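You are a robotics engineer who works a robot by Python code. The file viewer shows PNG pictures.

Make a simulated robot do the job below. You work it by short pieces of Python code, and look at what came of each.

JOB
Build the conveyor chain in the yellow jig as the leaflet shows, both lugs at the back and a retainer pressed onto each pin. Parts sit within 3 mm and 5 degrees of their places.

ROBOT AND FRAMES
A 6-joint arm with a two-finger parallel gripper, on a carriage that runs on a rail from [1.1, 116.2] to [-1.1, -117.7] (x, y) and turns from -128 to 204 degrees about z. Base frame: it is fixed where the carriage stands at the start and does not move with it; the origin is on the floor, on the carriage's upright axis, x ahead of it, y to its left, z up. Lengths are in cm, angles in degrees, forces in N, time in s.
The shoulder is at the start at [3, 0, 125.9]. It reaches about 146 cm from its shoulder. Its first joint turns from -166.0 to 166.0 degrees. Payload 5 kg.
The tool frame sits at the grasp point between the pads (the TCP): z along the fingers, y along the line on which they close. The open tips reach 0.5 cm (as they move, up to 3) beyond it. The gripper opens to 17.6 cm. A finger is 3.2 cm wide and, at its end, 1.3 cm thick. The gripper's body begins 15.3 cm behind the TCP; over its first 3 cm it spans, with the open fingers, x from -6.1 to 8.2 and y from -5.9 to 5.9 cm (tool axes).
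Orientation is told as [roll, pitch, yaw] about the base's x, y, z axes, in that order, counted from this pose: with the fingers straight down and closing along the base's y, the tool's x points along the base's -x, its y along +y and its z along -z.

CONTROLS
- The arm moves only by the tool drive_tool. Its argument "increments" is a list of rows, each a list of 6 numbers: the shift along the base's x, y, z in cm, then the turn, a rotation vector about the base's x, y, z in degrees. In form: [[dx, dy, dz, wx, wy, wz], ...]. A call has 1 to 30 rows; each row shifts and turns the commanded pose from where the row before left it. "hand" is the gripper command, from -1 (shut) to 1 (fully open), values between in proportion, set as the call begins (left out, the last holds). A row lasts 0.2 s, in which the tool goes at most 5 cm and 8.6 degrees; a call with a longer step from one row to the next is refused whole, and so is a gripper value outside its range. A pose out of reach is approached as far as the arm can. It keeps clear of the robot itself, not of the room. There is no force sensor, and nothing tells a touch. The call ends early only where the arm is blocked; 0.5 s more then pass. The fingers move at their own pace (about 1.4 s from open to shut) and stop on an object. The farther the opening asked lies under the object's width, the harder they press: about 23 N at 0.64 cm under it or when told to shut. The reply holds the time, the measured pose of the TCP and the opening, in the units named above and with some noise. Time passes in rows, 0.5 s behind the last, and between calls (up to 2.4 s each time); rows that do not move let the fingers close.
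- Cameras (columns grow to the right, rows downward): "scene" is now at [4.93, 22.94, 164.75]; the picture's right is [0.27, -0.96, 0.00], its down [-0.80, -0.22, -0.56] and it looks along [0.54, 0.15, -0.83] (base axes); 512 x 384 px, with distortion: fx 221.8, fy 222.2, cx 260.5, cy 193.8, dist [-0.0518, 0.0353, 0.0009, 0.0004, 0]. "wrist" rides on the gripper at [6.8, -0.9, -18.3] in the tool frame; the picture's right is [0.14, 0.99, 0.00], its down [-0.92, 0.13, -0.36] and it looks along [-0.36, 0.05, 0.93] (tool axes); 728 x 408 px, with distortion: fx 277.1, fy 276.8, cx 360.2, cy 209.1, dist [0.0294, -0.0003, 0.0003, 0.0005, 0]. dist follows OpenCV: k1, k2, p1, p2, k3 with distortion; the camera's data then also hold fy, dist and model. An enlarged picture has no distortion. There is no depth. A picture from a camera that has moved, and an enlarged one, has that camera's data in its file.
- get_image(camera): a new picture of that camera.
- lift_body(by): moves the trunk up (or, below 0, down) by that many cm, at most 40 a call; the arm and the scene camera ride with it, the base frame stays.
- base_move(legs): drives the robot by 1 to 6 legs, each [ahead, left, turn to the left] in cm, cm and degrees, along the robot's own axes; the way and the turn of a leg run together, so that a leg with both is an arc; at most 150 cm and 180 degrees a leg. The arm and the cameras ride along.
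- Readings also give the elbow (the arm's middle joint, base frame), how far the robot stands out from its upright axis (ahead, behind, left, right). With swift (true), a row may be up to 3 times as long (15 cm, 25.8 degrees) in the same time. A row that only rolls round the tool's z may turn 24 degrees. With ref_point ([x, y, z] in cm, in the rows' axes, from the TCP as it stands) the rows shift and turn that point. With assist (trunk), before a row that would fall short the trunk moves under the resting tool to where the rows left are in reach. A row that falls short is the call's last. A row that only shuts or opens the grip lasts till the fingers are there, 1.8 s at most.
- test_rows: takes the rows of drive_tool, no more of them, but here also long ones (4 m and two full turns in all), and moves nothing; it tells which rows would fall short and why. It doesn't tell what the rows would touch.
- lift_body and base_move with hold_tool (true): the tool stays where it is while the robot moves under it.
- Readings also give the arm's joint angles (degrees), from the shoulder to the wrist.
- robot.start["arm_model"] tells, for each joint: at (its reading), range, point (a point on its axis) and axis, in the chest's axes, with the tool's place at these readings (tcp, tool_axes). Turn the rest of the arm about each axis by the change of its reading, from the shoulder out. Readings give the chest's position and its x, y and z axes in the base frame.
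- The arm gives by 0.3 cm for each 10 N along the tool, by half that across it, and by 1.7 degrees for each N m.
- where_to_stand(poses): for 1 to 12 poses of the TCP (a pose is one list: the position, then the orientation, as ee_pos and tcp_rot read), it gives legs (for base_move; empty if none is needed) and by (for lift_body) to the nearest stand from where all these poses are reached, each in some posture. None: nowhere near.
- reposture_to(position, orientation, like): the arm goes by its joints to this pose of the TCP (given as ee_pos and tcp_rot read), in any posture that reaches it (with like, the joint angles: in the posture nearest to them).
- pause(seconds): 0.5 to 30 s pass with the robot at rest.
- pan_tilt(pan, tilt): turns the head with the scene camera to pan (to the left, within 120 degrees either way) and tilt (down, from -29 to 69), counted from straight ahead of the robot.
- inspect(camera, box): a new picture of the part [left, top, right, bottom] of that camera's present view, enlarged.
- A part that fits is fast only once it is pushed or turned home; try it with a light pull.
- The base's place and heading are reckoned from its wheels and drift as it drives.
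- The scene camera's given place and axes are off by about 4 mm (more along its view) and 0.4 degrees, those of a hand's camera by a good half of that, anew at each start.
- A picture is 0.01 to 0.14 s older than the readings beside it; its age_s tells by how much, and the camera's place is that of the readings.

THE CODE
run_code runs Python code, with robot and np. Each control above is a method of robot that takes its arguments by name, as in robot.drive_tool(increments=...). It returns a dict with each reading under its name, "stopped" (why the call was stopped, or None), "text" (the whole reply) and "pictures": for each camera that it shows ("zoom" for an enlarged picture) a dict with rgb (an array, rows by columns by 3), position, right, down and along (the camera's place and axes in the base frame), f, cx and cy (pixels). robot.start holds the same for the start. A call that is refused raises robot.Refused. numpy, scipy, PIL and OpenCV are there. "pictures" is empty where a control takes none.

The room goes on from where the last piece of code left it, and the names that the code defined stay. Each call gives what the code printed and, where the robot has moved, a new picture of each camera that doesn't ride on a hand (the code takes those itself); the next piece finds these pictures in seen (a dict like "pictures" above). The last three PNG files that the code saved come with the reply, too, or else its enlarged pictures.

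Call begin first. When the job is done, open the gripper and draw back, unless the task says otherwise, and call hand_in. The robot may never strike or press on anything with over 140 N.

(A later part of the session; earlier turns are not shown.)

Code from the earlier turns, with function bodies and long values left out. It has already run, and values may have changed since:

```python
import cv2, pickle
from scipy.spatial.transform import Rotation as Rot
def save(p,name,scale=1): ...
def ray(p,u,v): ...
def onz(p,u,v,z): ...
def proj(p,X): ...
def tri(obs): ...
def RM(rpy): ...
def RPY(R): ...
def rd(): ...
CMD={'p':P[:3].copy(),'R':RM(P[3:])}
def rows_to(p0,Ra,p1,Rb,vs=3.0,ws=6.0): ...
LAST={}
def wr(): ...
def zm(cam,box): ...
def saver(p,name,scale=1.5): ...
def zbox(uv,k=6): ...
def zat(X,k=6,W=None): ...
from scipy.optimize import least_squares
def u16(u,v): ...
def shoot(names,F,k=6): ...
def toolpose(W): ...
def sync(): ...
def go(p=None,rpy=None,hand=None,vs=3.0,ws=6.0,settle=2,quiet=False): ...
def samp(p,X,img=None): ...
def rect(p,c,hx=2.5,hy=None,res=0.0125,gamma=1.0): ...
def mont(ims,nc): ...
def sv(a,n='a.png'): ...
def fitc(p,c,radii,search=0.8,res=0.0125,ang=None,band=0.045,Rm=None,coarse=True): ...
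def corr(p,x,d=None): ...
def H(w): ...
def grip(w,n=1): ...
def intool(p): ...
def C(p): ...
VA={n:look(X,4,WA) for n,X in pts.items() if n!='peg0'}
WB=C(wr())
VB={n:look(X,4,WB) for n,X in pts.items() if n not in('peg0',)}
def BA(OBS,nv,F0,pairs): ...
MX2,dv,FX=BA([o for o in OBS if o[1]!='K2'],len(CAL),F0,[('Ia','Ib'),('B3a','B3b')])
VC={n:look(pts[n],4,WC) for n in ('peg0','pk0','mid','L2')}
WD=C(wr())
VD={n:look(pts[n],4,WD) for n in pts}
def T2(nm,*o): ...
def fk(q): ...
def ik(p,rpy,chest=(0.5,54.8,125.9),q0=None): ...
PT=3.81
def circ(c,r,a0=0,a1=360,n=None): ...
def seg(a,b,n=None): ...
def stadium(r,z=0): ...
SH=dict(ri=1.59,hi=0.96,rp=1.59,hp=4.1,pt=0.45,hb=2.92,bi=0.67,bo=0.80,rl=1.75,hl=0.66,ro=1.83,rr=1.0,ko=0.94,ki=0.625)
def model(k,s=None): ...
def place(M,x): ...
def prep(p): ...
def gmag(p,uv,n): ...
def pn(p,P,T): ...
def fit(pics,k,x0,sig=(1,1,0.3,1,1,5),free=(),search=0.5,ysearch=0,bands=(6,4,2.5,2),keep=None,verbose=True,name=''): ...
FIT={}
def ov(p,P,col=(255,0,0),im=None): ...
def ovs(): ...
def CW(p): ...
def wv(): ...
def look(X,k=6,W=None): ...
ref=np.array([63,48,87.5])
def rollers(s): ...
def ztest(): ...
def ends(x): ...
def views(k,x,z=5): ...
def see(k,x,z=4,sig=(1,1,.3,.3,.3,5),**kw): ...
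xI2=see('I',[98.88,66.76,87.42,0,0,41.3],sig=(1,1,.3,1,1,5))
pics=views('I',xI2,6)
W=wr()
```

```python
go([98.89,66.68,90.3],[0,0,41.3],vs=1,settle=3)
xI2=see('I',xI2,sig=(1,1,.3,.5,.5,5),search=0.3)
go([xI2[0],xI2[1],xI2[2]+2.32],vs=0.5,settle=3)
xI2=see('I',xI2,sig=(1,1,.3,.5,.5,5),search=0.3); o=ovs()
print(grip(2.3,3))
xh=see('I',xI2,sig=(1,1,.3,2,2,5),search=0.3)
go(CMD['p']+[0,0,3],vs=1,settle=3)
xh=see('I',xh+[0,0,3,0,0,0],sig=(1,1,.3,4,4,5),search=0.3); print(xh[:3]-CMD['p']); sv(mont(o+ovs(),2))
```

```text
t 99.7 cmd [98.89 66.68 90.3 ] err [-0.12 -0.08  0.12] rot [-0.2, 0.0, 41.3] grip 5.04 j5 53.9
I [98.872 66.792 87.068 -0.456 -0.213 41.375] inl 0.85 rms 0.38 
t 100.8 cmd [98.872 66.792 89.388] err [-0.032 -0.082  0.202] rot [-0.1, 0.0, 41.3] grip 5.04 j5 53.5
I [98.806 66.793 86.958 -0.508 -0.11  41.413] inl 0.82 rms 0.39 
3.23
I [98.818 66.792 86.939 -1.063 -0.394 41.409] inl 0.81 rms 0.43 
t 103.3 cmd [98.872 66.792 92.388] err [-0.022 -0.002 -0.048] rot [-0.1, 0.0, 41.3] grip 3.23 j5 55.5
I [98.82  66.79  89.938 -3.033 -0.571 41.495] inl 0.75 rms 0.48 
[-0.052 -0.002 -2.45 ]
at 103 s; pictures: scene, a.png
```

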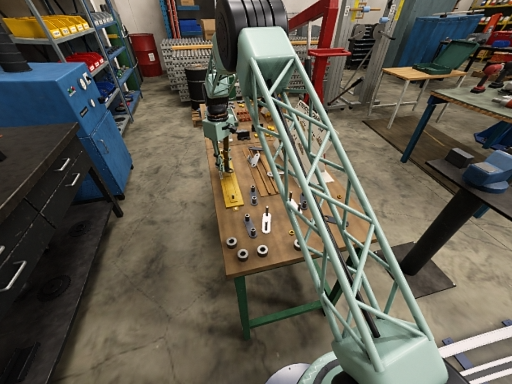

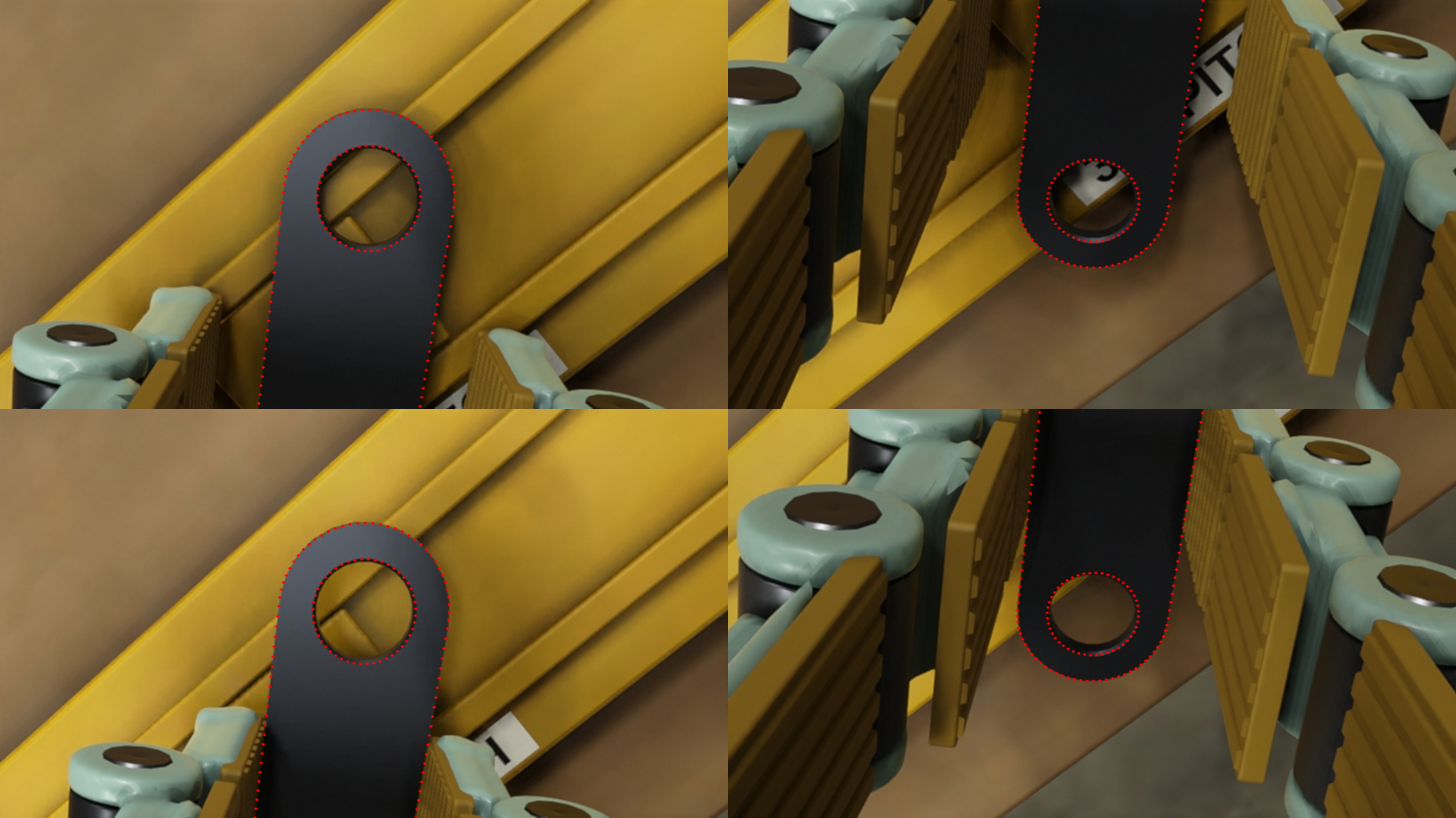

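```python
go(CMD['p']+[0,0,5],vs=2)
go([83.5,46.8,96],[0,0,45],vs=2,settle=3)
W=wv(); 
xr=fit([VB['I3']],'I',[117.6,45.2,87.1,0,0,62],sig=(1,1,.5,1,1,5),search=0.8,ysearch=4,bands=(8,6,4,2.5,2,2)); o=ovs()
xh=see('I',np.r_[CMD['p']+[-0.05,0,-2.45],-2,0,45.1],sig=(1,1,.3,4,4,5),search=0.3); print(xh[:3]-CMD['p'])
tgt=place(model('I'),np.r_[83.5,46.8,87.15,0,0,45])[0]
z=look([83.5,46.8,87],2.5,W)
sv(mont([ov(z,tgt),o[0],ov(WB,tgt),ov(WD,tgt)],2))
```

```text
t 104.4 cmd [98.872 66.792 97.388] err [-0.152 -0.082  0.012] rot [-0.1, 0.0, 41.3] grip 3.23 j5 59.3
t 107.9 cmd [83.5 46.8 96. ] err [ 0.06 -0.04 -0.02] rot [-0.1, 0.0, 44.9] grip 3.23 j5 43.2
I [117.38   45.214  87.441  -0.399  -0.173  64.6  ] inl 0.95 rms 0.30 
I [83.457 46.811 93.53  -3.48  -0.335 45.027] inl 0.66 rms 0.43 
[-0.043  0.011 -2.47 ]
at 108 s; pictures: scene, a.png
```

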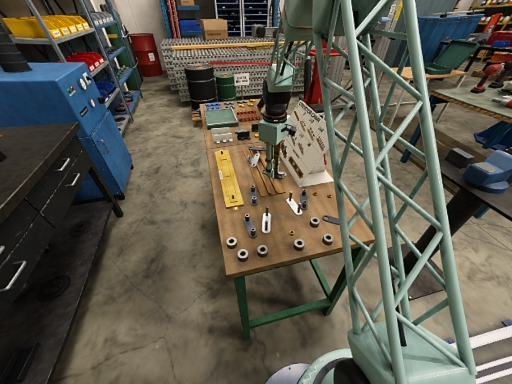

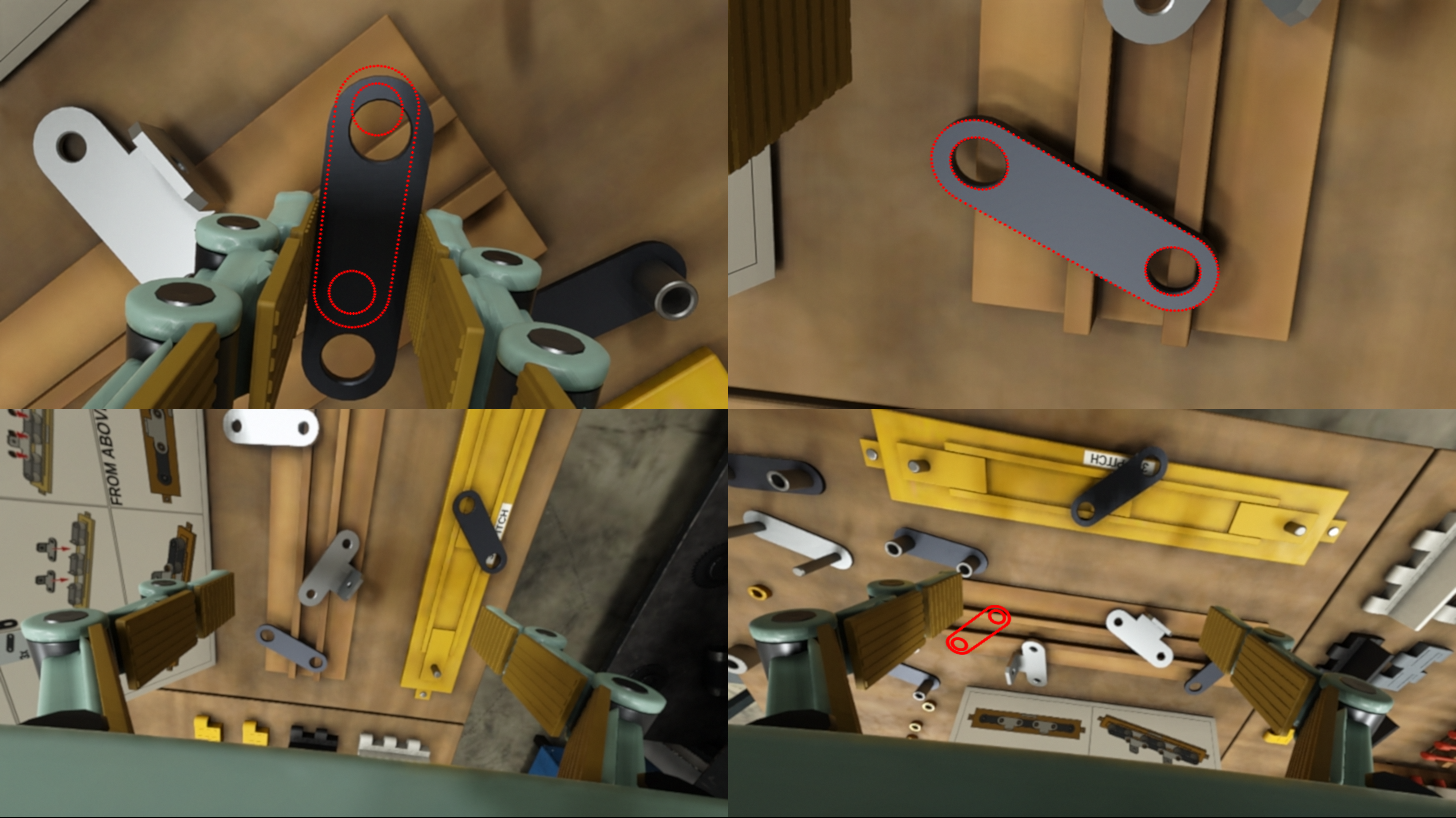

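```python
def inhand(k,off,rpy,z=4,sig=(.3,.3,.3,4,4,3),search=0.15,**kw):
    x=see(k,np.r_[CMD['p']+off,rpy],z=z,sig=sig,search=search,ysearch=0,verbose=False,**kw)
    print(' in hand',x[:3]-CMD['p'],x[3:],'q %.2f'%FIT['q']); return x
go([82.6,46.8,91],vs=1.5,settle=3)
for z in (90.1,89.9,89.7,89.55):
    go([82.6,46.8,z],vs=0.5,settle=2)
    x=inhand('I',[-0.04,0,-2.46],[-3,0,45])
sv(mont(ovs(),2))
```

```text
t 109.3 cmd [82.6 46.8 91. ] err [-0.05 -0.11 -0.01] rot [-0.1, 0.0, 44.9] grip 3.23 j5 38.0
t 110.2 cmd [82.6 46.8 90.1] err [ 0.   -0.14 -0.03] rot [-0.2, -0.1, 44.9] grip 3.23 j5 37.2
 in hand [-0.047 -0.    -2.457] [-1.462 -0.468 44.913] q 0.82
t 110.9 cmd [82.6 46.8 89.9] err [-0.14 -0.09 -0.03] rot [-0.1, 0.0, 44.9] grip 3.23 j5 37.1
 in hand [-0.047 -0.002 -2.45 ] [-1.383 -0.372 44.94 ] q 0.82
t 111.6 cmd [82.6 46.8 89.7] err [-0.25 -0.17  0.04] rot [-0.1, 0.0, 44.9] grip 3.23 j5 37.0
 in hand [-0.048 -0.006 -2.442] [-1.637 -0.327 44.893] q 0.81
t 112.3 cmd [82.6  46.8  89.55] err [-0.25 -0.17  0.19] rot [-0.1, 0.0, 44.9] grip 3.23 j5 37.0
 in hand [-0.048 -0.006 -2.434] [-2.009 -0.303 44.897] q 0.82
at 112 s; pictures: scene, a.png
```

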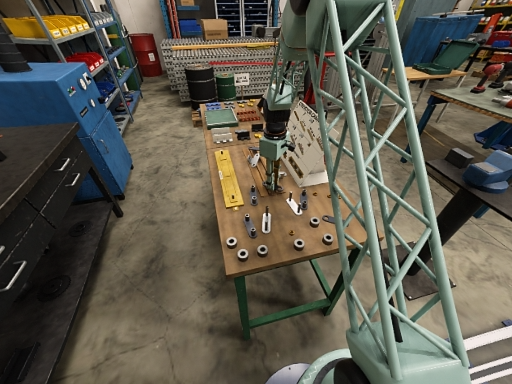

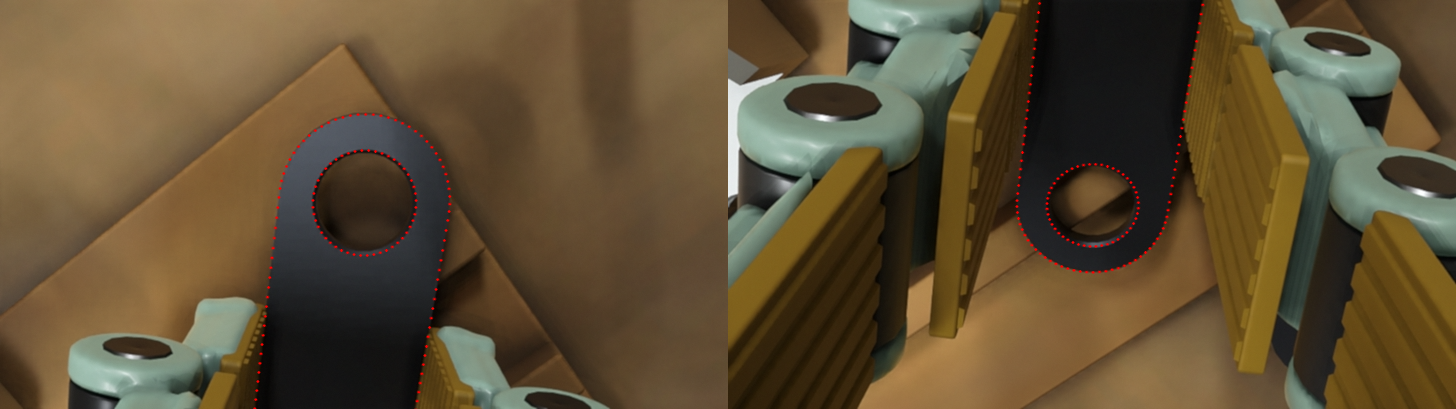

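```python
go([82.6,46.8,89.8],vs=0.5,settle=1,quiet=True)
print(grip(4.4,3))
go([82.6,46.8,94],vs=1,settle=2)
xI2=see('I',[82.55,46.8,87.3,0,0,45],sig=(1,1,.3,1,1,5))
go([86,55,101],[0,0,0],hand=H(12))
JV=[]
def jigshots(xs,k=4):
    W=wv(); return [look([x,66,87],k,W) for x in xs]
go([91.1,66,97],[0,0,-90],settle=4); JV.append(jigshots([81,87,94,100,106,113,118]))
go([106.3,65.9,97],[0,0,-90],settle=4); JV.append(jigshots([81,87,94,100,106,113,118]))
sv(mont([p['rgb'] for p in JV[0][:4]+JV[1][3:]],2))
```

```text
4.36
t 115.5 cmd [82.6 46.8 94. ] err [-0.03 -0.11  0.05] rot [-0.1, 0.0, 44.9] grip 4.36 j5 40.5
I [82.575 46.792 87.381 -0.503 -0.148 44.882] inl 0.87 rms 0.35 
t 117.7 cmd [ 86.  55. 101.] err [-0.03  0.14  0.14] rot [-0.4, -0.1, -0.2] grip 12.02 j5 49.7
t 121.5 cmd [91.1 66.  97. ] err [ 0.02 -0.02  0.05] rot [-0.4, -0.2, -90.0] grip 12.02 j5 51.9
t 123.6 cmd [106.3  65.9  97. ] err [-0.03 -0.06  0.11] rot [-0.5, -0.1, -90.0] grip 12.02 j5 69.8
at 124 s; pictures: scene, a.png
```

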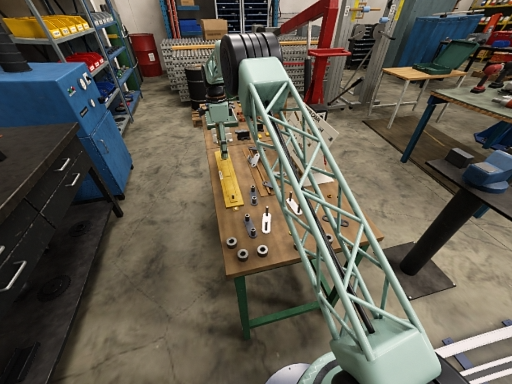

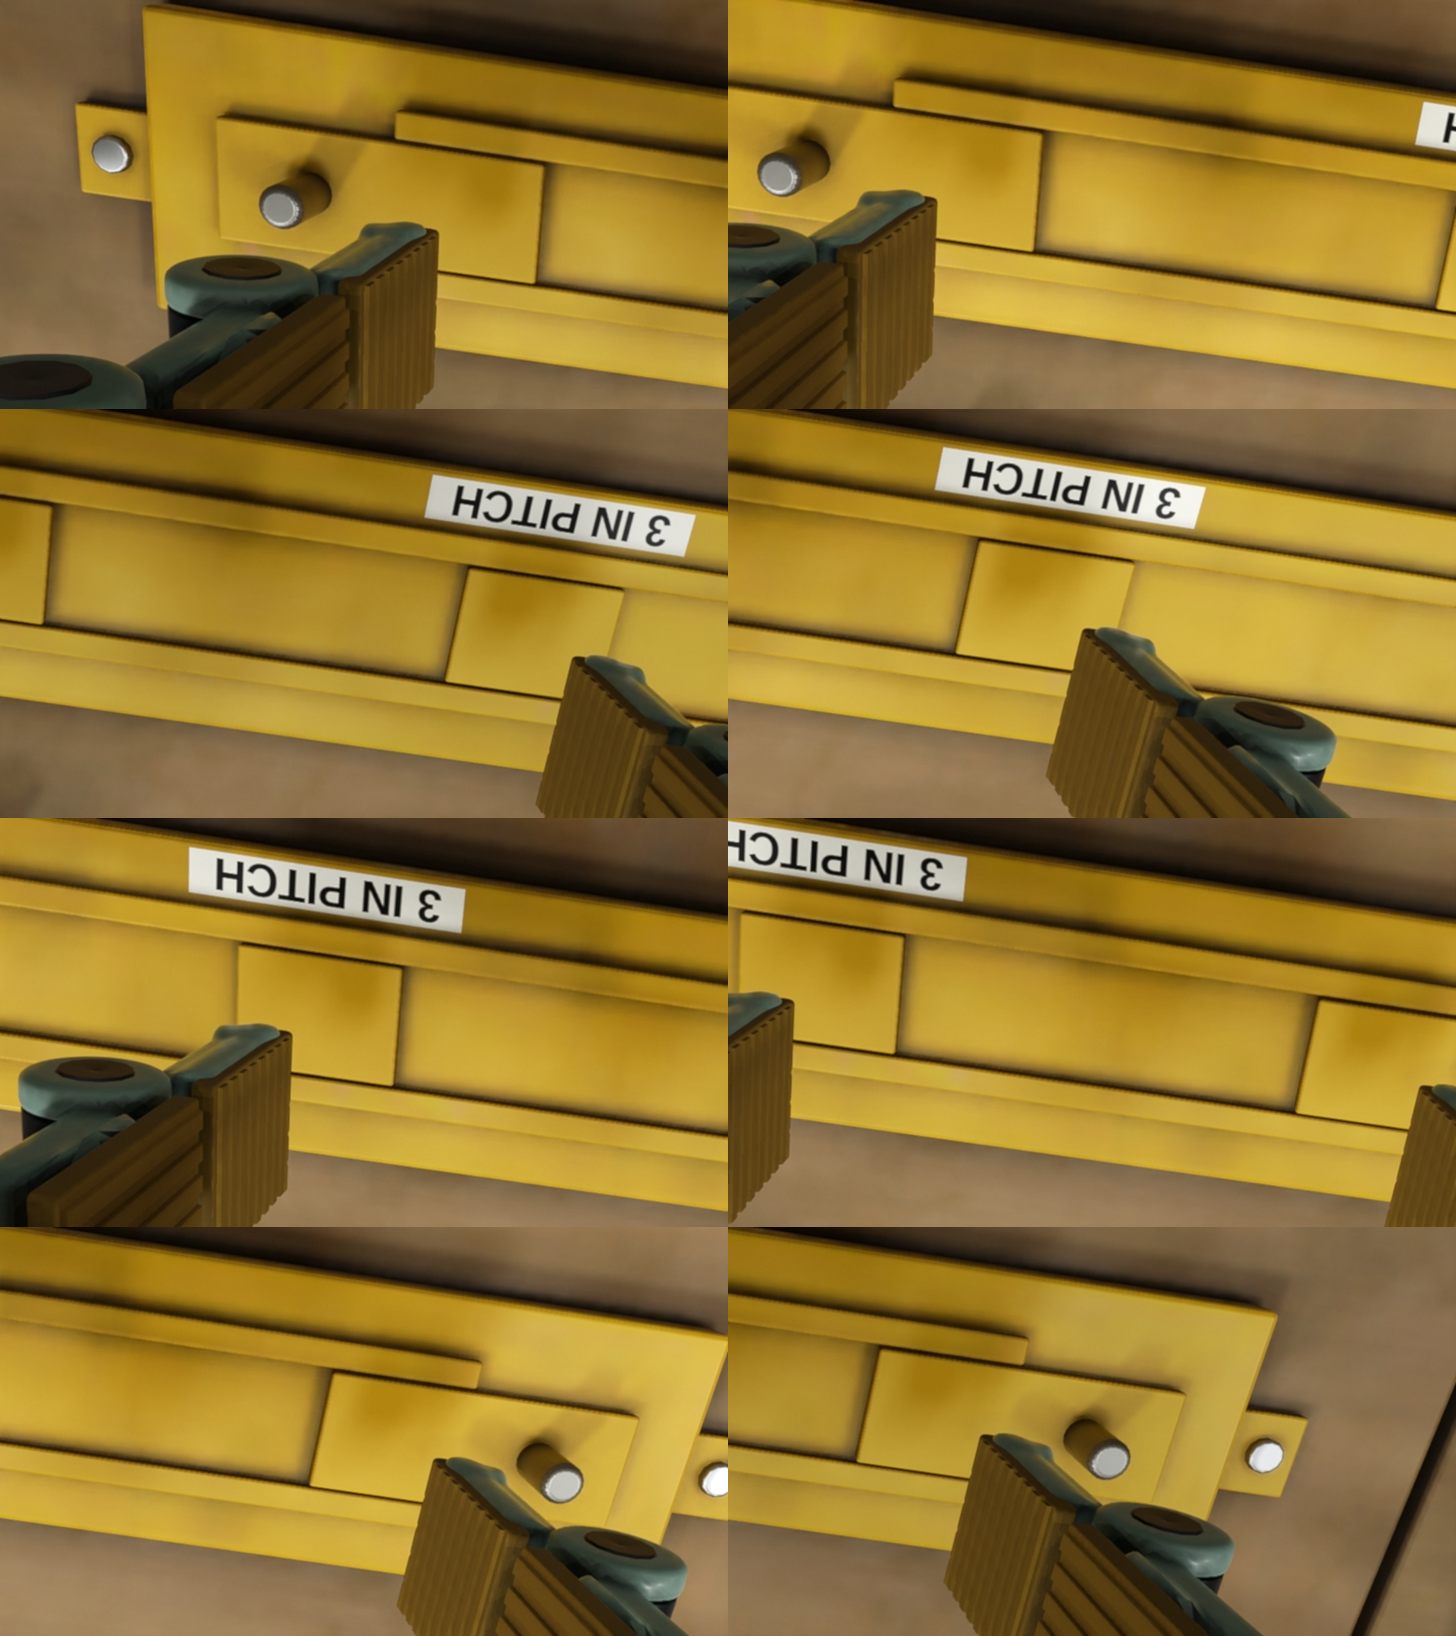

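```python
SH.update(gh=2.0,gt=0.41,lx=3.0,l0=2.62,l1=3.65,lz=-0.42,lc=0.0,pw=1.56,pa=2.1,pb=13.12,pc=21.35,ox=23.35,oy=3.88,oz=-0.42)
def box(x0,x1,y0,y1,z,d=6):
    c=[[x0,y0,z],[x1,y0,z],[x1,y1,z],[x0,y1,z]]
    return np.vstack([seg(c[i],c[(i+1)%4],n) for i,n in enumerate(d if hasattr(d,'__len__') else [24,16,24,16])])
def pegs(s): return np.vstack([circ([x,0,s['gh']],s['gt'],n=60) for x in(-19.05,19.05)])
def label(s): return box(s['lc']-s['lx'],s['lc']+s['lx'],s['l0'],s['l1'],s['lz'],[30,24,30,24])
def peds(s): return np.vstack([box(-s['pa'],s['pa'],-s['pw'],s['pw'],0,[10,12,10,12]),box(s['pb'],s['pc'],-s['pw'],s['pw'],0,[16,12,16,12]),box(-s['pc'],-s['pb'],-s['pw'],s['pw'],0,[16,12,16,12])])
def outl(s): return box(-s['ox'],s['ox'],-s['oy'],s['oy'],s['oz'],[90,20,90,20])
def jig(s): return np.vstack([pegs(s),label(s),peds(s),outl(s)])
go([98.7,66,101],[0,0,-90],hand=1,settle=4); JV.append(jigshots([80,87,98.7,110,118],5))
for G in JV[::-1]:
    x=fit(G,jig,[98.75,65.9,86.8,0,0,-0.55],sig=(1,1,.5,.3,.3,1),search=0.4,free=('gh','gt','lx','l0','l1','lc','pw','pa','pb','pc','ox','oy'),bands=(10,7,5,3,2.5))
    if G is JV[2]: o=ovs()
sv(mont(o,2))
```

```text
t 125.1 cmd [ 98.7  66.  101. ] err [-0.12  0.04  0.02] rot [0.0, 0.0, -90.1] grip 17.55 j5 62.2
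<function jig at 0x7f05128c3ec0> [98.779 65.878 86.223  0.289 -0.013 -0.576] inl 0.79 rms 0.41 {'gh': 2.552, 'gt': 0.416, 'lx': 2.798, 'l0': 2.61, 'l1': 3.753, 'lc': -0.036, 'pw': 1.682, 'pa': 2.122, 'pb': 13.311, 'pc': 21.781, 'ox': 23.722, 'oy': 4.073}
<function jig at 0x7f05128c3ec0> [98.711 65.924 86.514  0.892  0.11  -0.588] inl 0.75 rms 0.39 {'gh': 2.33, 'gt': 0.41, 'lx': 2.772, 'l0': 2.589, 'l1': 3.727, 'lc': -0.047, 'pw': 1.651, 'pa': 2.105, 'pb': 13.193, 'pc': 21.57, 'ox': 23.473, 'oy': 4.052}
<function jig at 0x7f05128c3ec0> [98.65  65.932 86.766 -0.594 -0.151 -0.482] inl 0.72 rms 0.39 {'gh': 2.029, 'gt': 0.497, 'lx': 2.768, 'l0': 2.609, 'l1': 3.741, 'lc': 0.024, 'pw': 1.632, 'pa': 2.087, 'pb': 13.112, 'pc': 21.524, 'ox': 23.384, 'oy': 3.938}
at 125 s; pictures: scene, a.png
```

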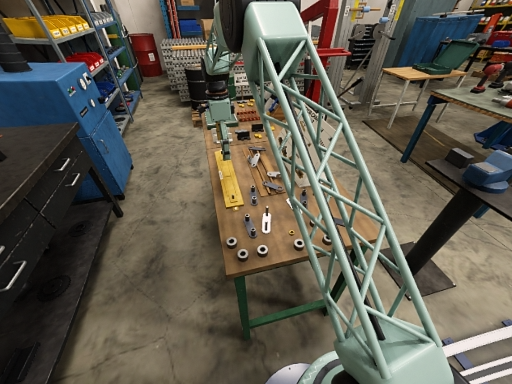

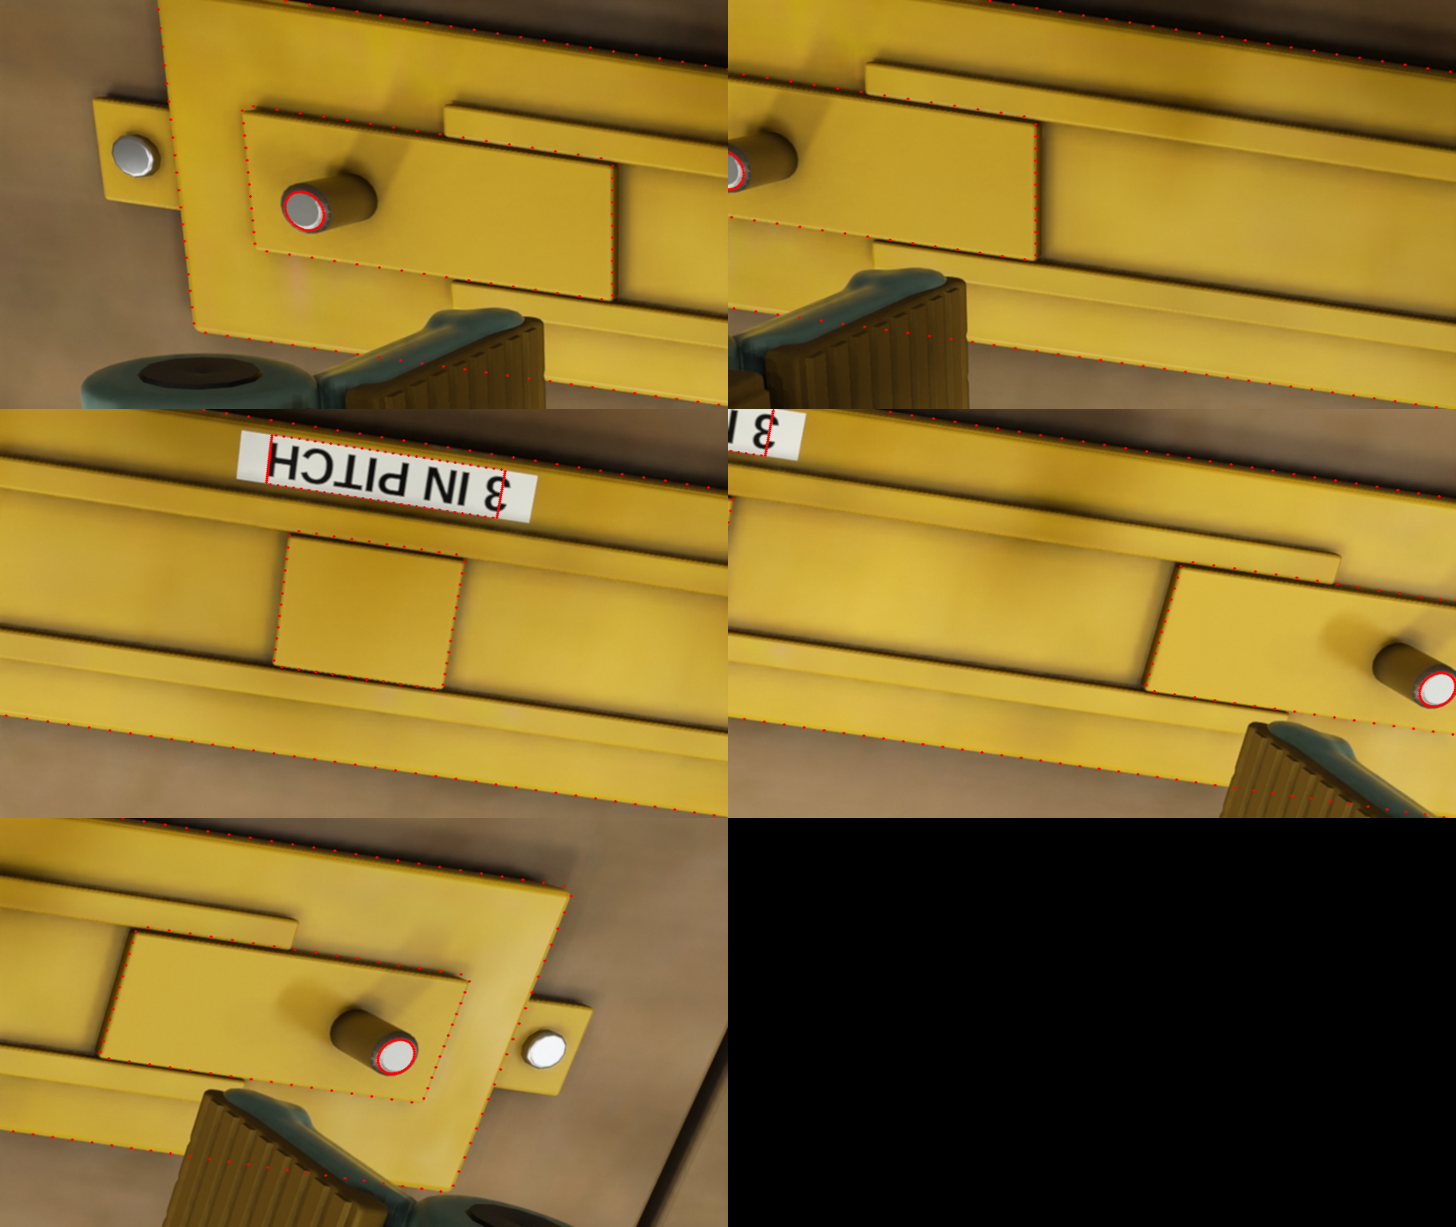

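```python
def jointfit(groups,k,x0s,free,sig=(1,1,.3,.3,.3,1),bands=(8,5,3,2.5,2)):
    ng=len(groups); x0s=np.array(x0s,float); v=np.r_[x0s.ravel(),[SH[q] for q in free]]; v0=v.copy(); sig=np.array(sig,float)
    for band in bands:
        M=model(k,dict(zip(free,v[6*ng:]))); Ms=[]; t=np.arange(-band,band+.01,0.25); tot=0
        for gi,G in enumerate(groups):
            P,T=place(M,v[6*gi:6*gi+6])
            for p in G:
                uv,n,ins=pn(p,P,T); g=gmag(p,uv[:,None]+t[None,:,None]*n[:,None],n); m=g.argmax(1); tot+=ins.sum()
                ok=ins&(m>0)&(m<len(t)-1)&(g.max(1)>0.08); Ms.append((gi,p,ok,(uv+t[m][:,None]*n)[ok],n[ok]))
        def f(v):
            M=model(k,dict(zip(free,v[6*ng:]))); Ps=[place(M,v[6*i:6*i+6])[0] for i in range(ng)]
            return np.concatenate([((proj(p,Ps[gi][ok])-tg)*n).sum(1) for gi,p,ok,tg,n in Ms if ok.any()])
        fs=max(0.6,band/4)
        def ff(v):
            e=f(v)/fs; e=np.sign(e)*np.sqrt(np.log1p(e*e))*0.5
            return np.r_[e,((v[:6*ng].reshape(ng,6)-x0s)/sig).ravel(),(v[6*ng:]-v0[6*ng:])/0.5]
        v=least_squares(ff,v,x_scale='jac',max_nfev=25).x
    e=f(v); print('inl',(np.abs(e)<1).sum()/tot); s={a:round(float(b),3) for a,b in zip(free,v[6*ng:])}; print(s); print(v[:6*ng].reshape(ng,6))
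    return v[:6*ng].reshape(ng,6),s
SH.update(gh=2.05,gt=0.41,lx=3.46,l0=2.6,l1=3.72,pw=1.62,pa=2.09,pb=13.11,pc=21.45,ox=23.37,oy=3.97)
groups=JV+[[VA[n] for n in('pk0','pk1','peg1')],[VC[n] for n in('peg0','pk0')],[VD[n] for n in('peg0','pk0','pk1','peg1')]]
x0s=[fit(G,jig,[98.75,65.9,86.8,0,0,-0.55],sig=(1,1,.3,.3,.3,1),search=0.4,bands=(12,8,5,3),name='j') for G in groups]
xs,s=jointfit(groups,jig,x0s,('gh','gt','lx','l0','l1','lz','pw','pa','pb','pc','ox','oy','oz'))
SH.update(s)
sv(mont([ov(p,place(model(jig),xs[2])[0]) for p in JV[2][::2]]+[ov(VC['peg0'],place(model(jig),xs[4])[0])],2))
```

```text
j [98.659 65.965 86.905  0.849  0.14  -0.647] inl 0.52 rms 0.46 
j [98.773 65.951 86.746  0.384  0.322 -0.695] inl 0.56 rms 0.44 
j [98.796 65.937 86.739  0.564  0.102 -0.637] inl 0.55 rms 0.53 
j [98.761 65.793 86.868  0.072  0.121 -0.379] inl 0.72 rms 0.45 
j [98.797 65.95  86.84   0.377  0.192 -0.453] inl 0.66 rms 0.42 
j [98.68  65.905 86.928  0.198  0.024 -0.476] inl 0.62 rms 0.43 
inl 0.8173640985529917
{'gh': 2.14, 'gt': 0.42, 'lx': 3.504, 'l0': 2.661, 'l1': 3.789, 'lz': -0.321, 'pw': 1.592, 'pa': 2.095, 'pb': 13.139, 'pc': 21.519, 'ox': 23.645, 'oy': 4.067, 'oz': -0.731}
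[[98.67  65.885 86.703  0.546 -0.271 -0.49 ]
 [98.739 65.886 86.632  0.504  0.197 -0.598]
 [98.766 65.892 86.641  0.65  -0.072 -0.564]
 [98.939 65.827 86.379  0.046 -0.555 -0.44 ]
 [98.931 65.986 86.611  0.468 -0.628 -0.479]
 [98.672 65.858 86.82   0.942 -0.057 -0.455]]
at 125 s; pictures: a.png
```

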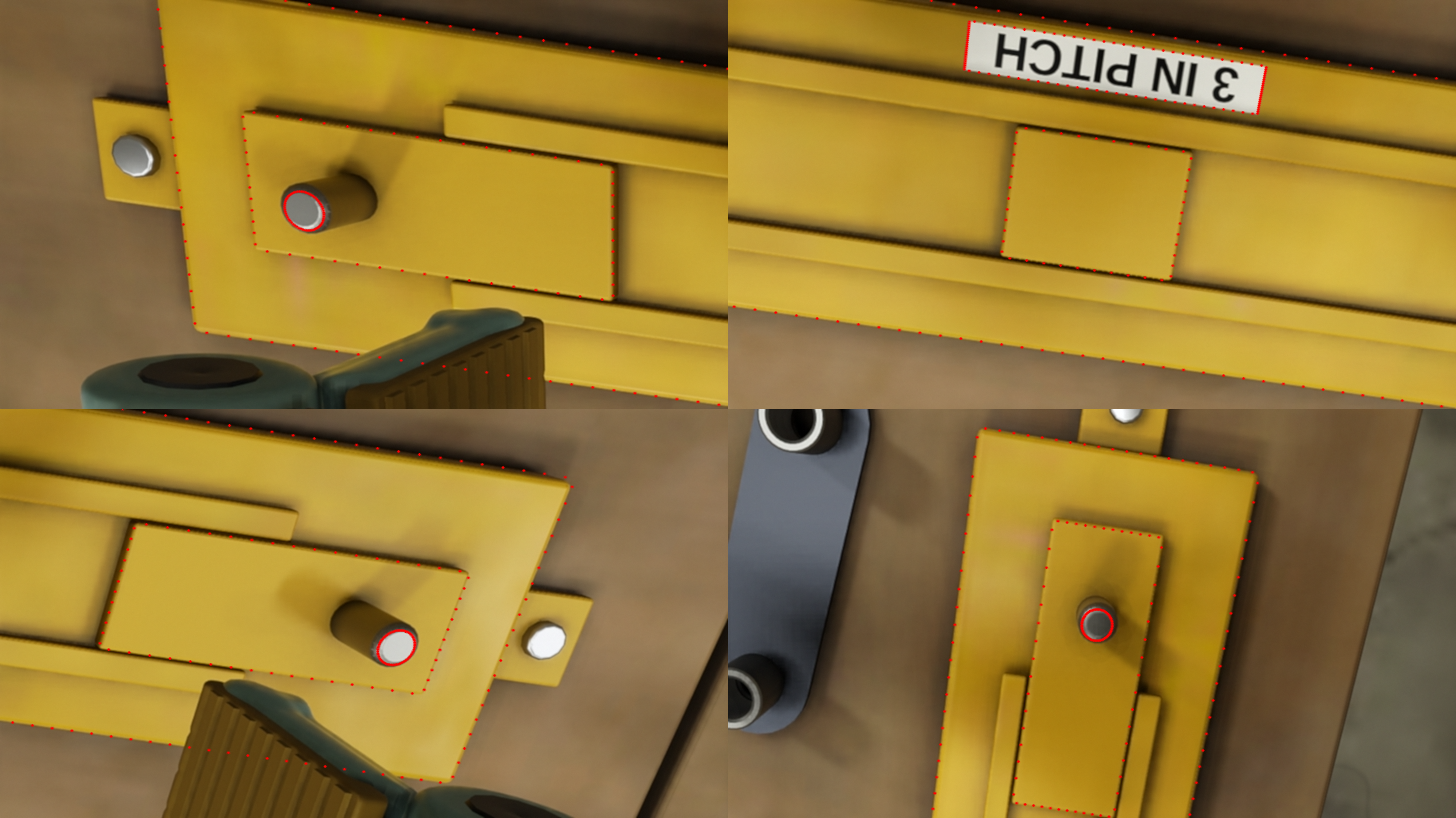

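```python
JIG=np.array([98.74,65.89,86.66,0,0,-0.53])
def jp(u,z=0,x=None):
    x=JIG if x is None else x
    return place(np.array([[u,0,z,1,0,0.]]),x)[0][0]
CMD['R']=CMD['R']@Rot.from_euler('xyz',[0.25,0,0],degrees=True).as_matrix()
print(RPY(CMD['R']))
go([80,60,103],[0,0,-100],hand=H(10.6))
go([63.13,55.39,96],[0,0,-108.8],settle=4)
xP=see('P',[63.127,55.388,85.57,0,0,-18.83]); sv(mont(ovs(),2))
```

```text
[ -0.25   0.   -90.  ]
t 127.1 cmd [ 80.  60. 103.] err [-0.01 -0.2   0.28] rot [0.1, 0.1, -100.1] grip 10.56 j5 46.9
t 129.4 cmd [63.13 55.39 96.  ] err [ 0.02 -0.29  0.24] rot [0.1, -0.1, -109.0] grip 10.56 j5 28.0
P [ 63.155  55.651  85.449  -0.026  -0.042 -18.786] inl 0.90 rms 0.31
at 129 s; pictures: scene, a.png
```

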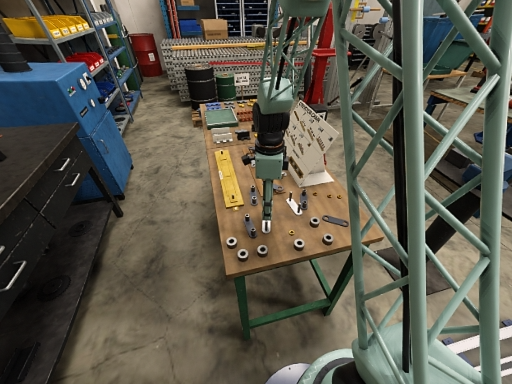

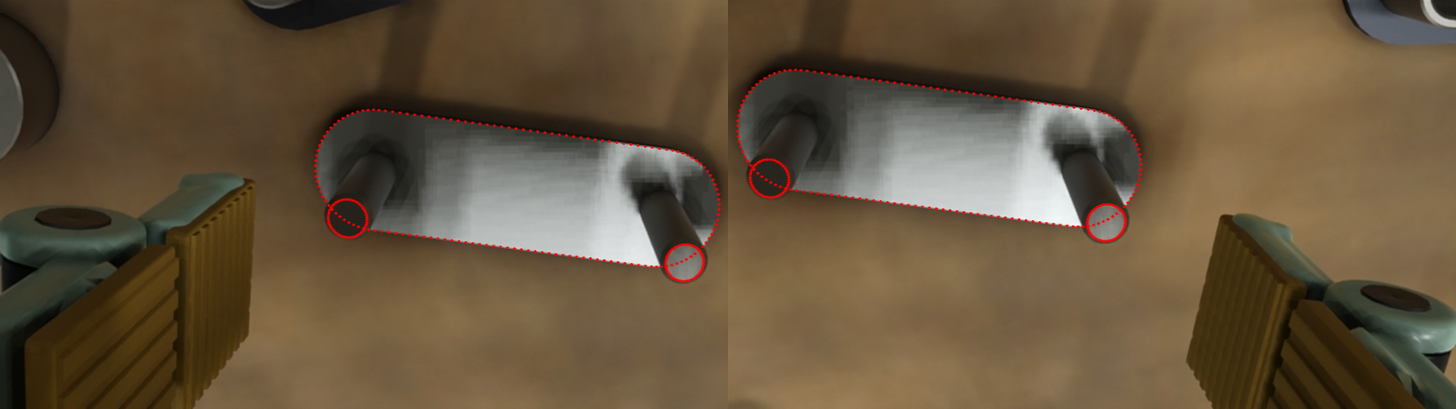

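```python
go([xP[0],xP[1],xP[2]+4.4],vs=1.5,settle=3)
xP=see('P',xP,search=0.4); o=ovs()
go([xP[0],xP[1],xP[2]+4.4],[0,0,xP[5]-90],settle=2)
print(grip(7.6,3))
x=inhand('P',xP[:3]-CMD['p'],xP[3:],search=0.3)
go(CMD['p']+[0,0,3],vs=1,settle=2)
x=inhand('P',x[:3]+[0,0,3]-CMD['p'],x[3:],search=0.3); sv(mont(o+ovs(),2))
```

```text
t 131.1 cmd [63.155 55.651 89.849] err [-0.065 -0.251  0.151] rot [0.0, -0.1, -109.0] grip 10.56 j5 21.1
P [ 63.128  55.571  85.506  -0.01   -0.054 -18.845] inl 0.91 rms 0.33 
t 131.8 cmd [63.128 55.571 89.906] err [-0.048 -0.131  0.074] rot [0.1, -0.1, -109.0] grip 10.56 j5 21.0
8.72
 in hand [ 0.05   0.004 -4.334] [ -0.133  -0.179 -18.776] q 0.88
t 134.2 cmd [63.128 55.571 92.906] err [-0.058 -0.111  0.054] rot [0.0, -0.1, -109.0] grip 8.72 j5 24.4
 in hand [ 0.055  0.007 -4.359] [  0.098  -0.193 -18.684] q 0.83
at 134 s; pictures: scene, a.png
```

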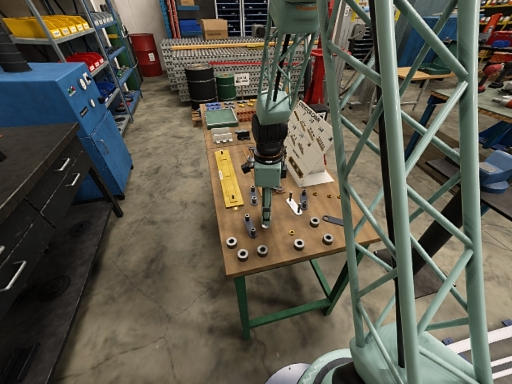

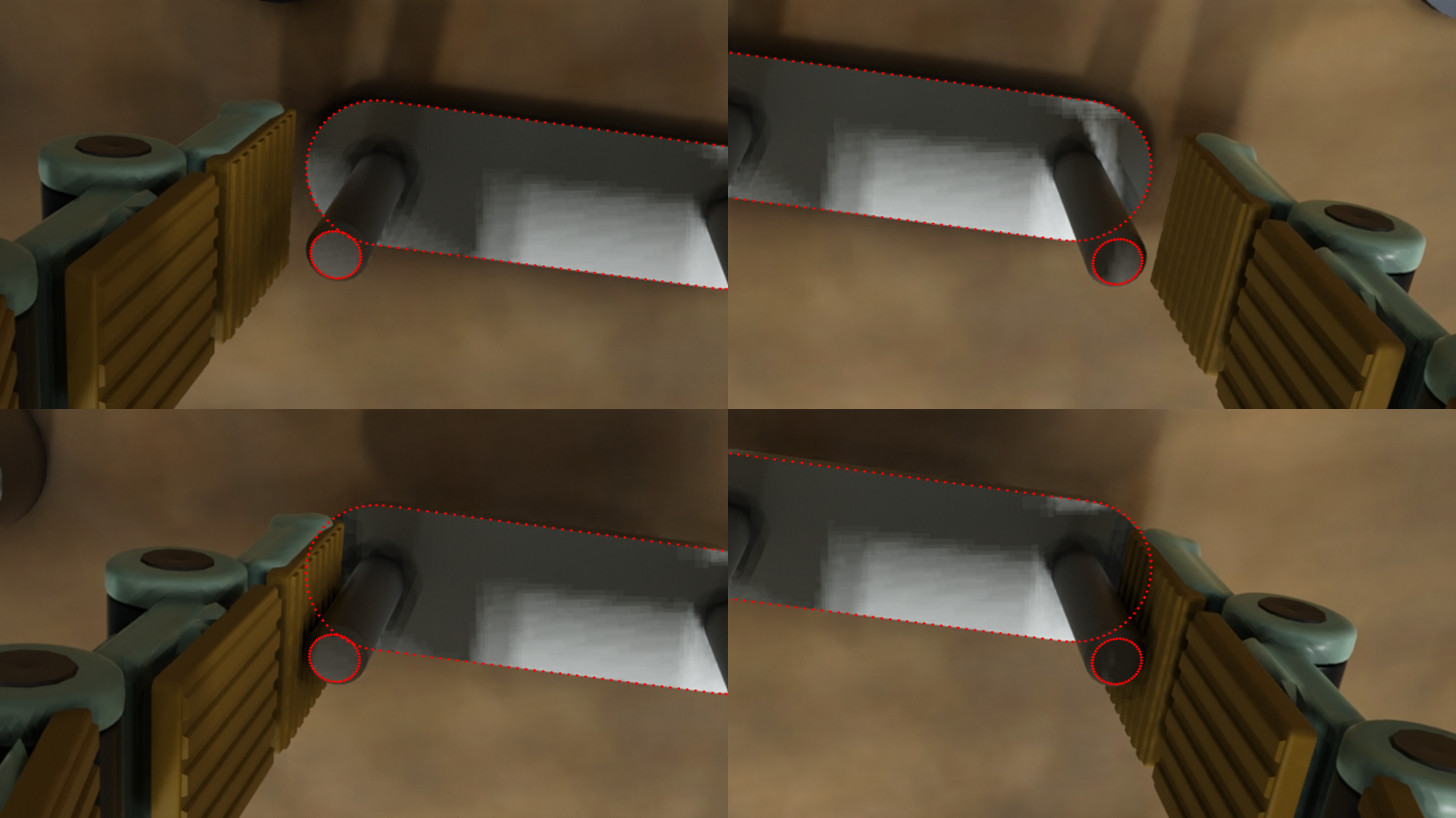

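```python
def tipz(w): return float(np.interp(w,[0,2,4,6,9,11,17.6],[2.55,2.62,2.65,2.62,2.38,2.1,0.2]))
def mkkeep(extra=(),fingers=True):
    w=LAST['r']['grip_width']; tz=tipz(w); H_=[]
    if fingers:
        for s in(-1,1):
            for xs,ys,zs in [(1.75,(w/2,w/2+1.6),(tz-4,tz+.05)),(1.95,(w/2+.1,w/2+3.0),(tz-5,tz-2.8)),(2.1,(w/2,w/2+3.8),(tz-11,tz-4))]:
                H_.append(np.array([[a,s*b,c] for a in(-xs,xs) for b in ys for c in zs])@CMD['R'].T+CMD['p'])
    H_+=list(extra)
    def keep(p,P):
        uv=proj(p,P); ok=np.ones(len(P),bool); h,w_=p['rgb'].shape[:2]
        m=np.zeros((h,w_),np.uint8)
        for Q in H_:
            cv2.fillConvexPoly(m,cv2.convexHull(np.clip(proj(p,Q),-2e4,2e4).astype(np.int32)),1)
        m=cv2.dilate(m,np.ones((7,7),np.uint8))
        u=np.clip(uv[:,0].round().astype(int),0,w_-1); v=np.clip(uv[:,1].round().astype(int),0,h-1)
        return m[v,u]==0
    return keep
def hull(k,x):
    x=np.array(x,float)
    if k in 'PBIL':
        r=1.8 if k=='L' else 1.63
        Hs=[place(np.vstack([stadium(r),stadium(r,-0.42)]),x)[0]]
        if k in 'PB':
            for u in(-PT,PT): Hs.append(place(np.vstack([circ([u,0,z],0.58 if k=='P' else 0.88) for z in(0,SH['hp' if k=='P' else 'hb'])]),x)[0])
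        return Hs
    if k=='R': return [place(np.vstack([circ([0,0,z],1.9) for z in(0,-2.35)]),x)[0]]
    if k=='K': return [place(np.vstack([circ([0,0,z],1.0) for z in(0,-.85)]),x)[0]]
HELD={}
def hold(k,x):
    R=Rot.from_euler('xyz',x[3:],degrees=True).as_matrix()
    HELD.update(k=k,p=CMD['R'].T@(x[:3]-CMD['p']),R=CMD['R'].T@R)
def heldx():
    return np.r_[CMD['p']+CMD['R']@HELD['p'],Rot.from_matrix(CMD['R']@HELD['R']).as_euler('xyz',degrees=True)]
def wrap(a,m=180): return (a+m/2)%m-m/2
def carry(t,yaw=None,**kw):
    """move so the held part's origin gets to t (and yaw mod 180)"""
    e=CMD['e'].copy()
    if yaw is not None: e[2]+=wrap(yaw-heldx()[5])
    return go(np.array(t)-RM(e)@HELD['p'],e,**kw)
def seejig(us,k=4,extra=(),mdl=jig,x0=None,pics=(),**kw):
    W=wv(); pics=list(pics)+[look(jp(u),k,W) for u in us]
    return fit(pics,mdl,JIG if x0 is None else x0,sig=(1,1,.3,.15,.15,.5),search=0.4,keep=mkkeep(extra),name='jig',**kw)
hold('P',x)
go(CMD['p']+[0,0,6],vs=2,settle=0)
carry(jp(7.62,9),JIG[5],vs=2.5,ws=4)
carry(jp(7.62,1.4),JIG[5],vs=1.5,settle=4)
def measP(u):
    xh=heldx(); pics=views('P',xh,4)
    xh=fit(pics,'P',xh,sig=(.3,.3,.3,2,2,2),search=0.15,name='held'); hold('P',xh); Ph=FIT['last'][1]
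    xj=seejig([0,np.sign(u)*18],extra=hull('P',xh),pics=pics)
    sv(mont([ov(p,Ph,(0,255,0),im) for p,im in zip(FIT['last'][0],ovs())],2))
    print('delta',jp(u,0,xj)-xh[:3],wrap(xj[5]-xh[5])); return xh,xj
xh,xj=measP(7.62)
```

```text
t 135.2 cmd [63.128 55.571 98.906] err [ 0.052 -0.331  0.214] rot [0.0, -0.1, -109.0] grip 8.72 j5 31.4
t 139.4 cmd [106.309  65.795 100.019] err [-0.209 -0.045  0.141] rot [0.0, 0.1, -90.7] grip 8.72 j5 71.4
t 141.5 cmd [106.309  65.795  92.419] err [ 0.061 -0.145  0.101] rot [-0.1, 0.0, -90.8] grip 8.72 j5 65.7
held [106.373  65.828  88.069   0.135  -0.406  -0.361] inl 0.81 rms 0.34 
jig [98.595 66.026 86.645  0.069  0.051 -0.523] inl 0.93 rms 0.39 
delta [-0.158  0.128 -1.43 ] -0.16182478375944243
at 142 s; pictures: scene, a.png
```

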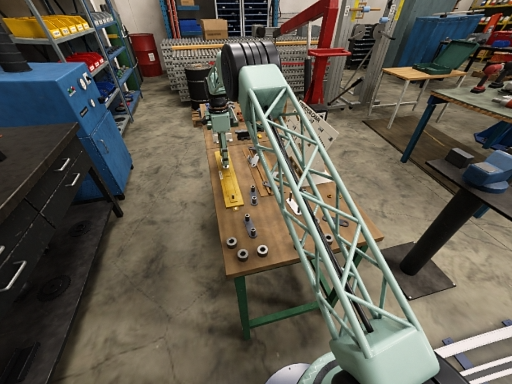

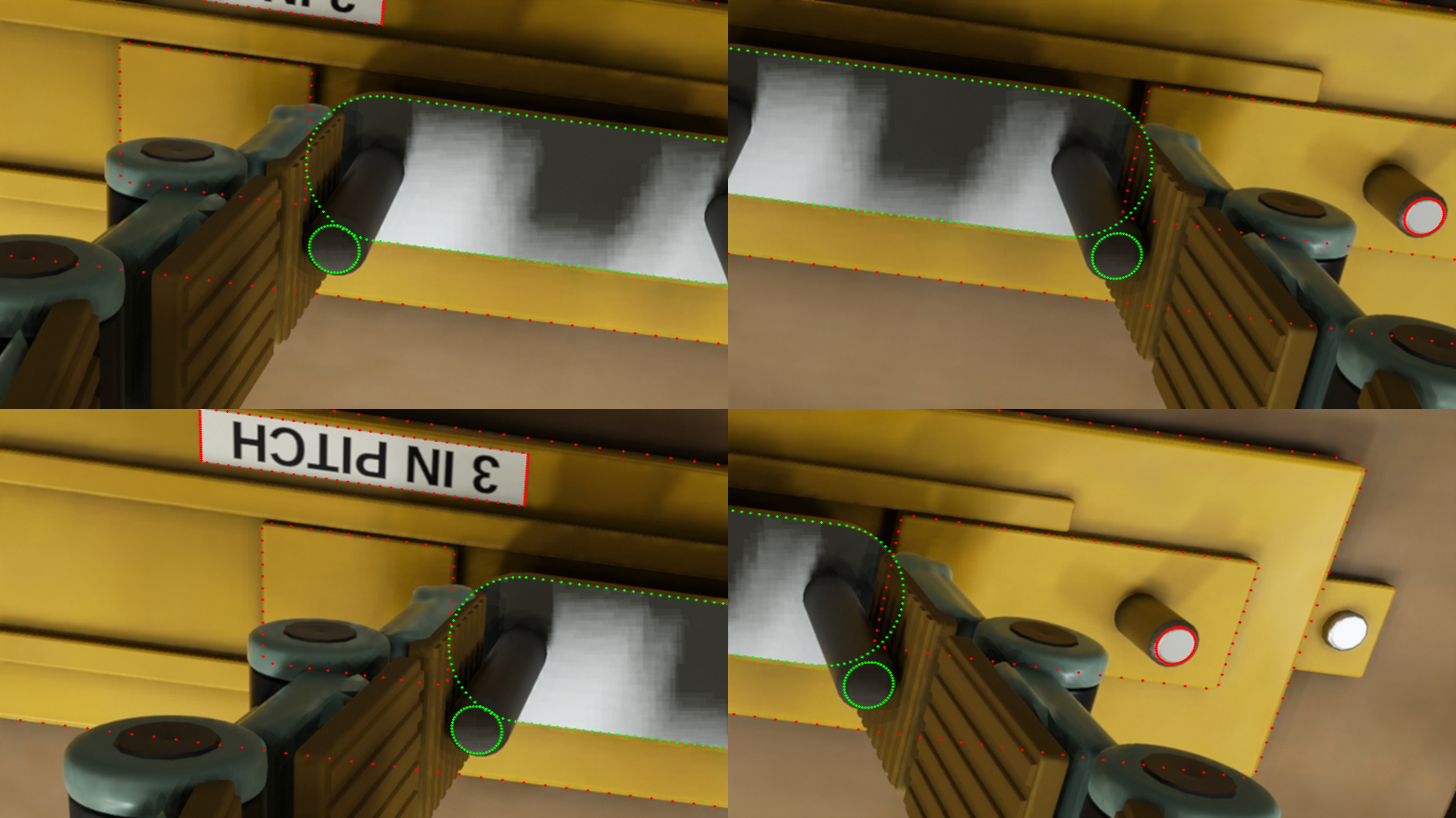

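```python
carry(jp(7.62,0.65,xj),xj[5],vs=0.5,settle=3)
xh,xj=measP(7.62)
```

```text
t 142.7 cmd [106.152  65.923  91.639] err [ 0.098 -0.163 -0.069] rot [-0.1, 0.0, -90.8] grip 8.72 j5 64.9
held [106.214  65.95   87.287   0.056  -0.368  -0.417] inl 0.79 rms 0.29 
jig [98.554 65.95  86.753 -0.103  0.022 -0.549] inl 0.93 rms 0.39 
delta [-0.041 -0.073 -0.537] -0.13152512767958058
at 143 s; pictures: scene, a.png
```

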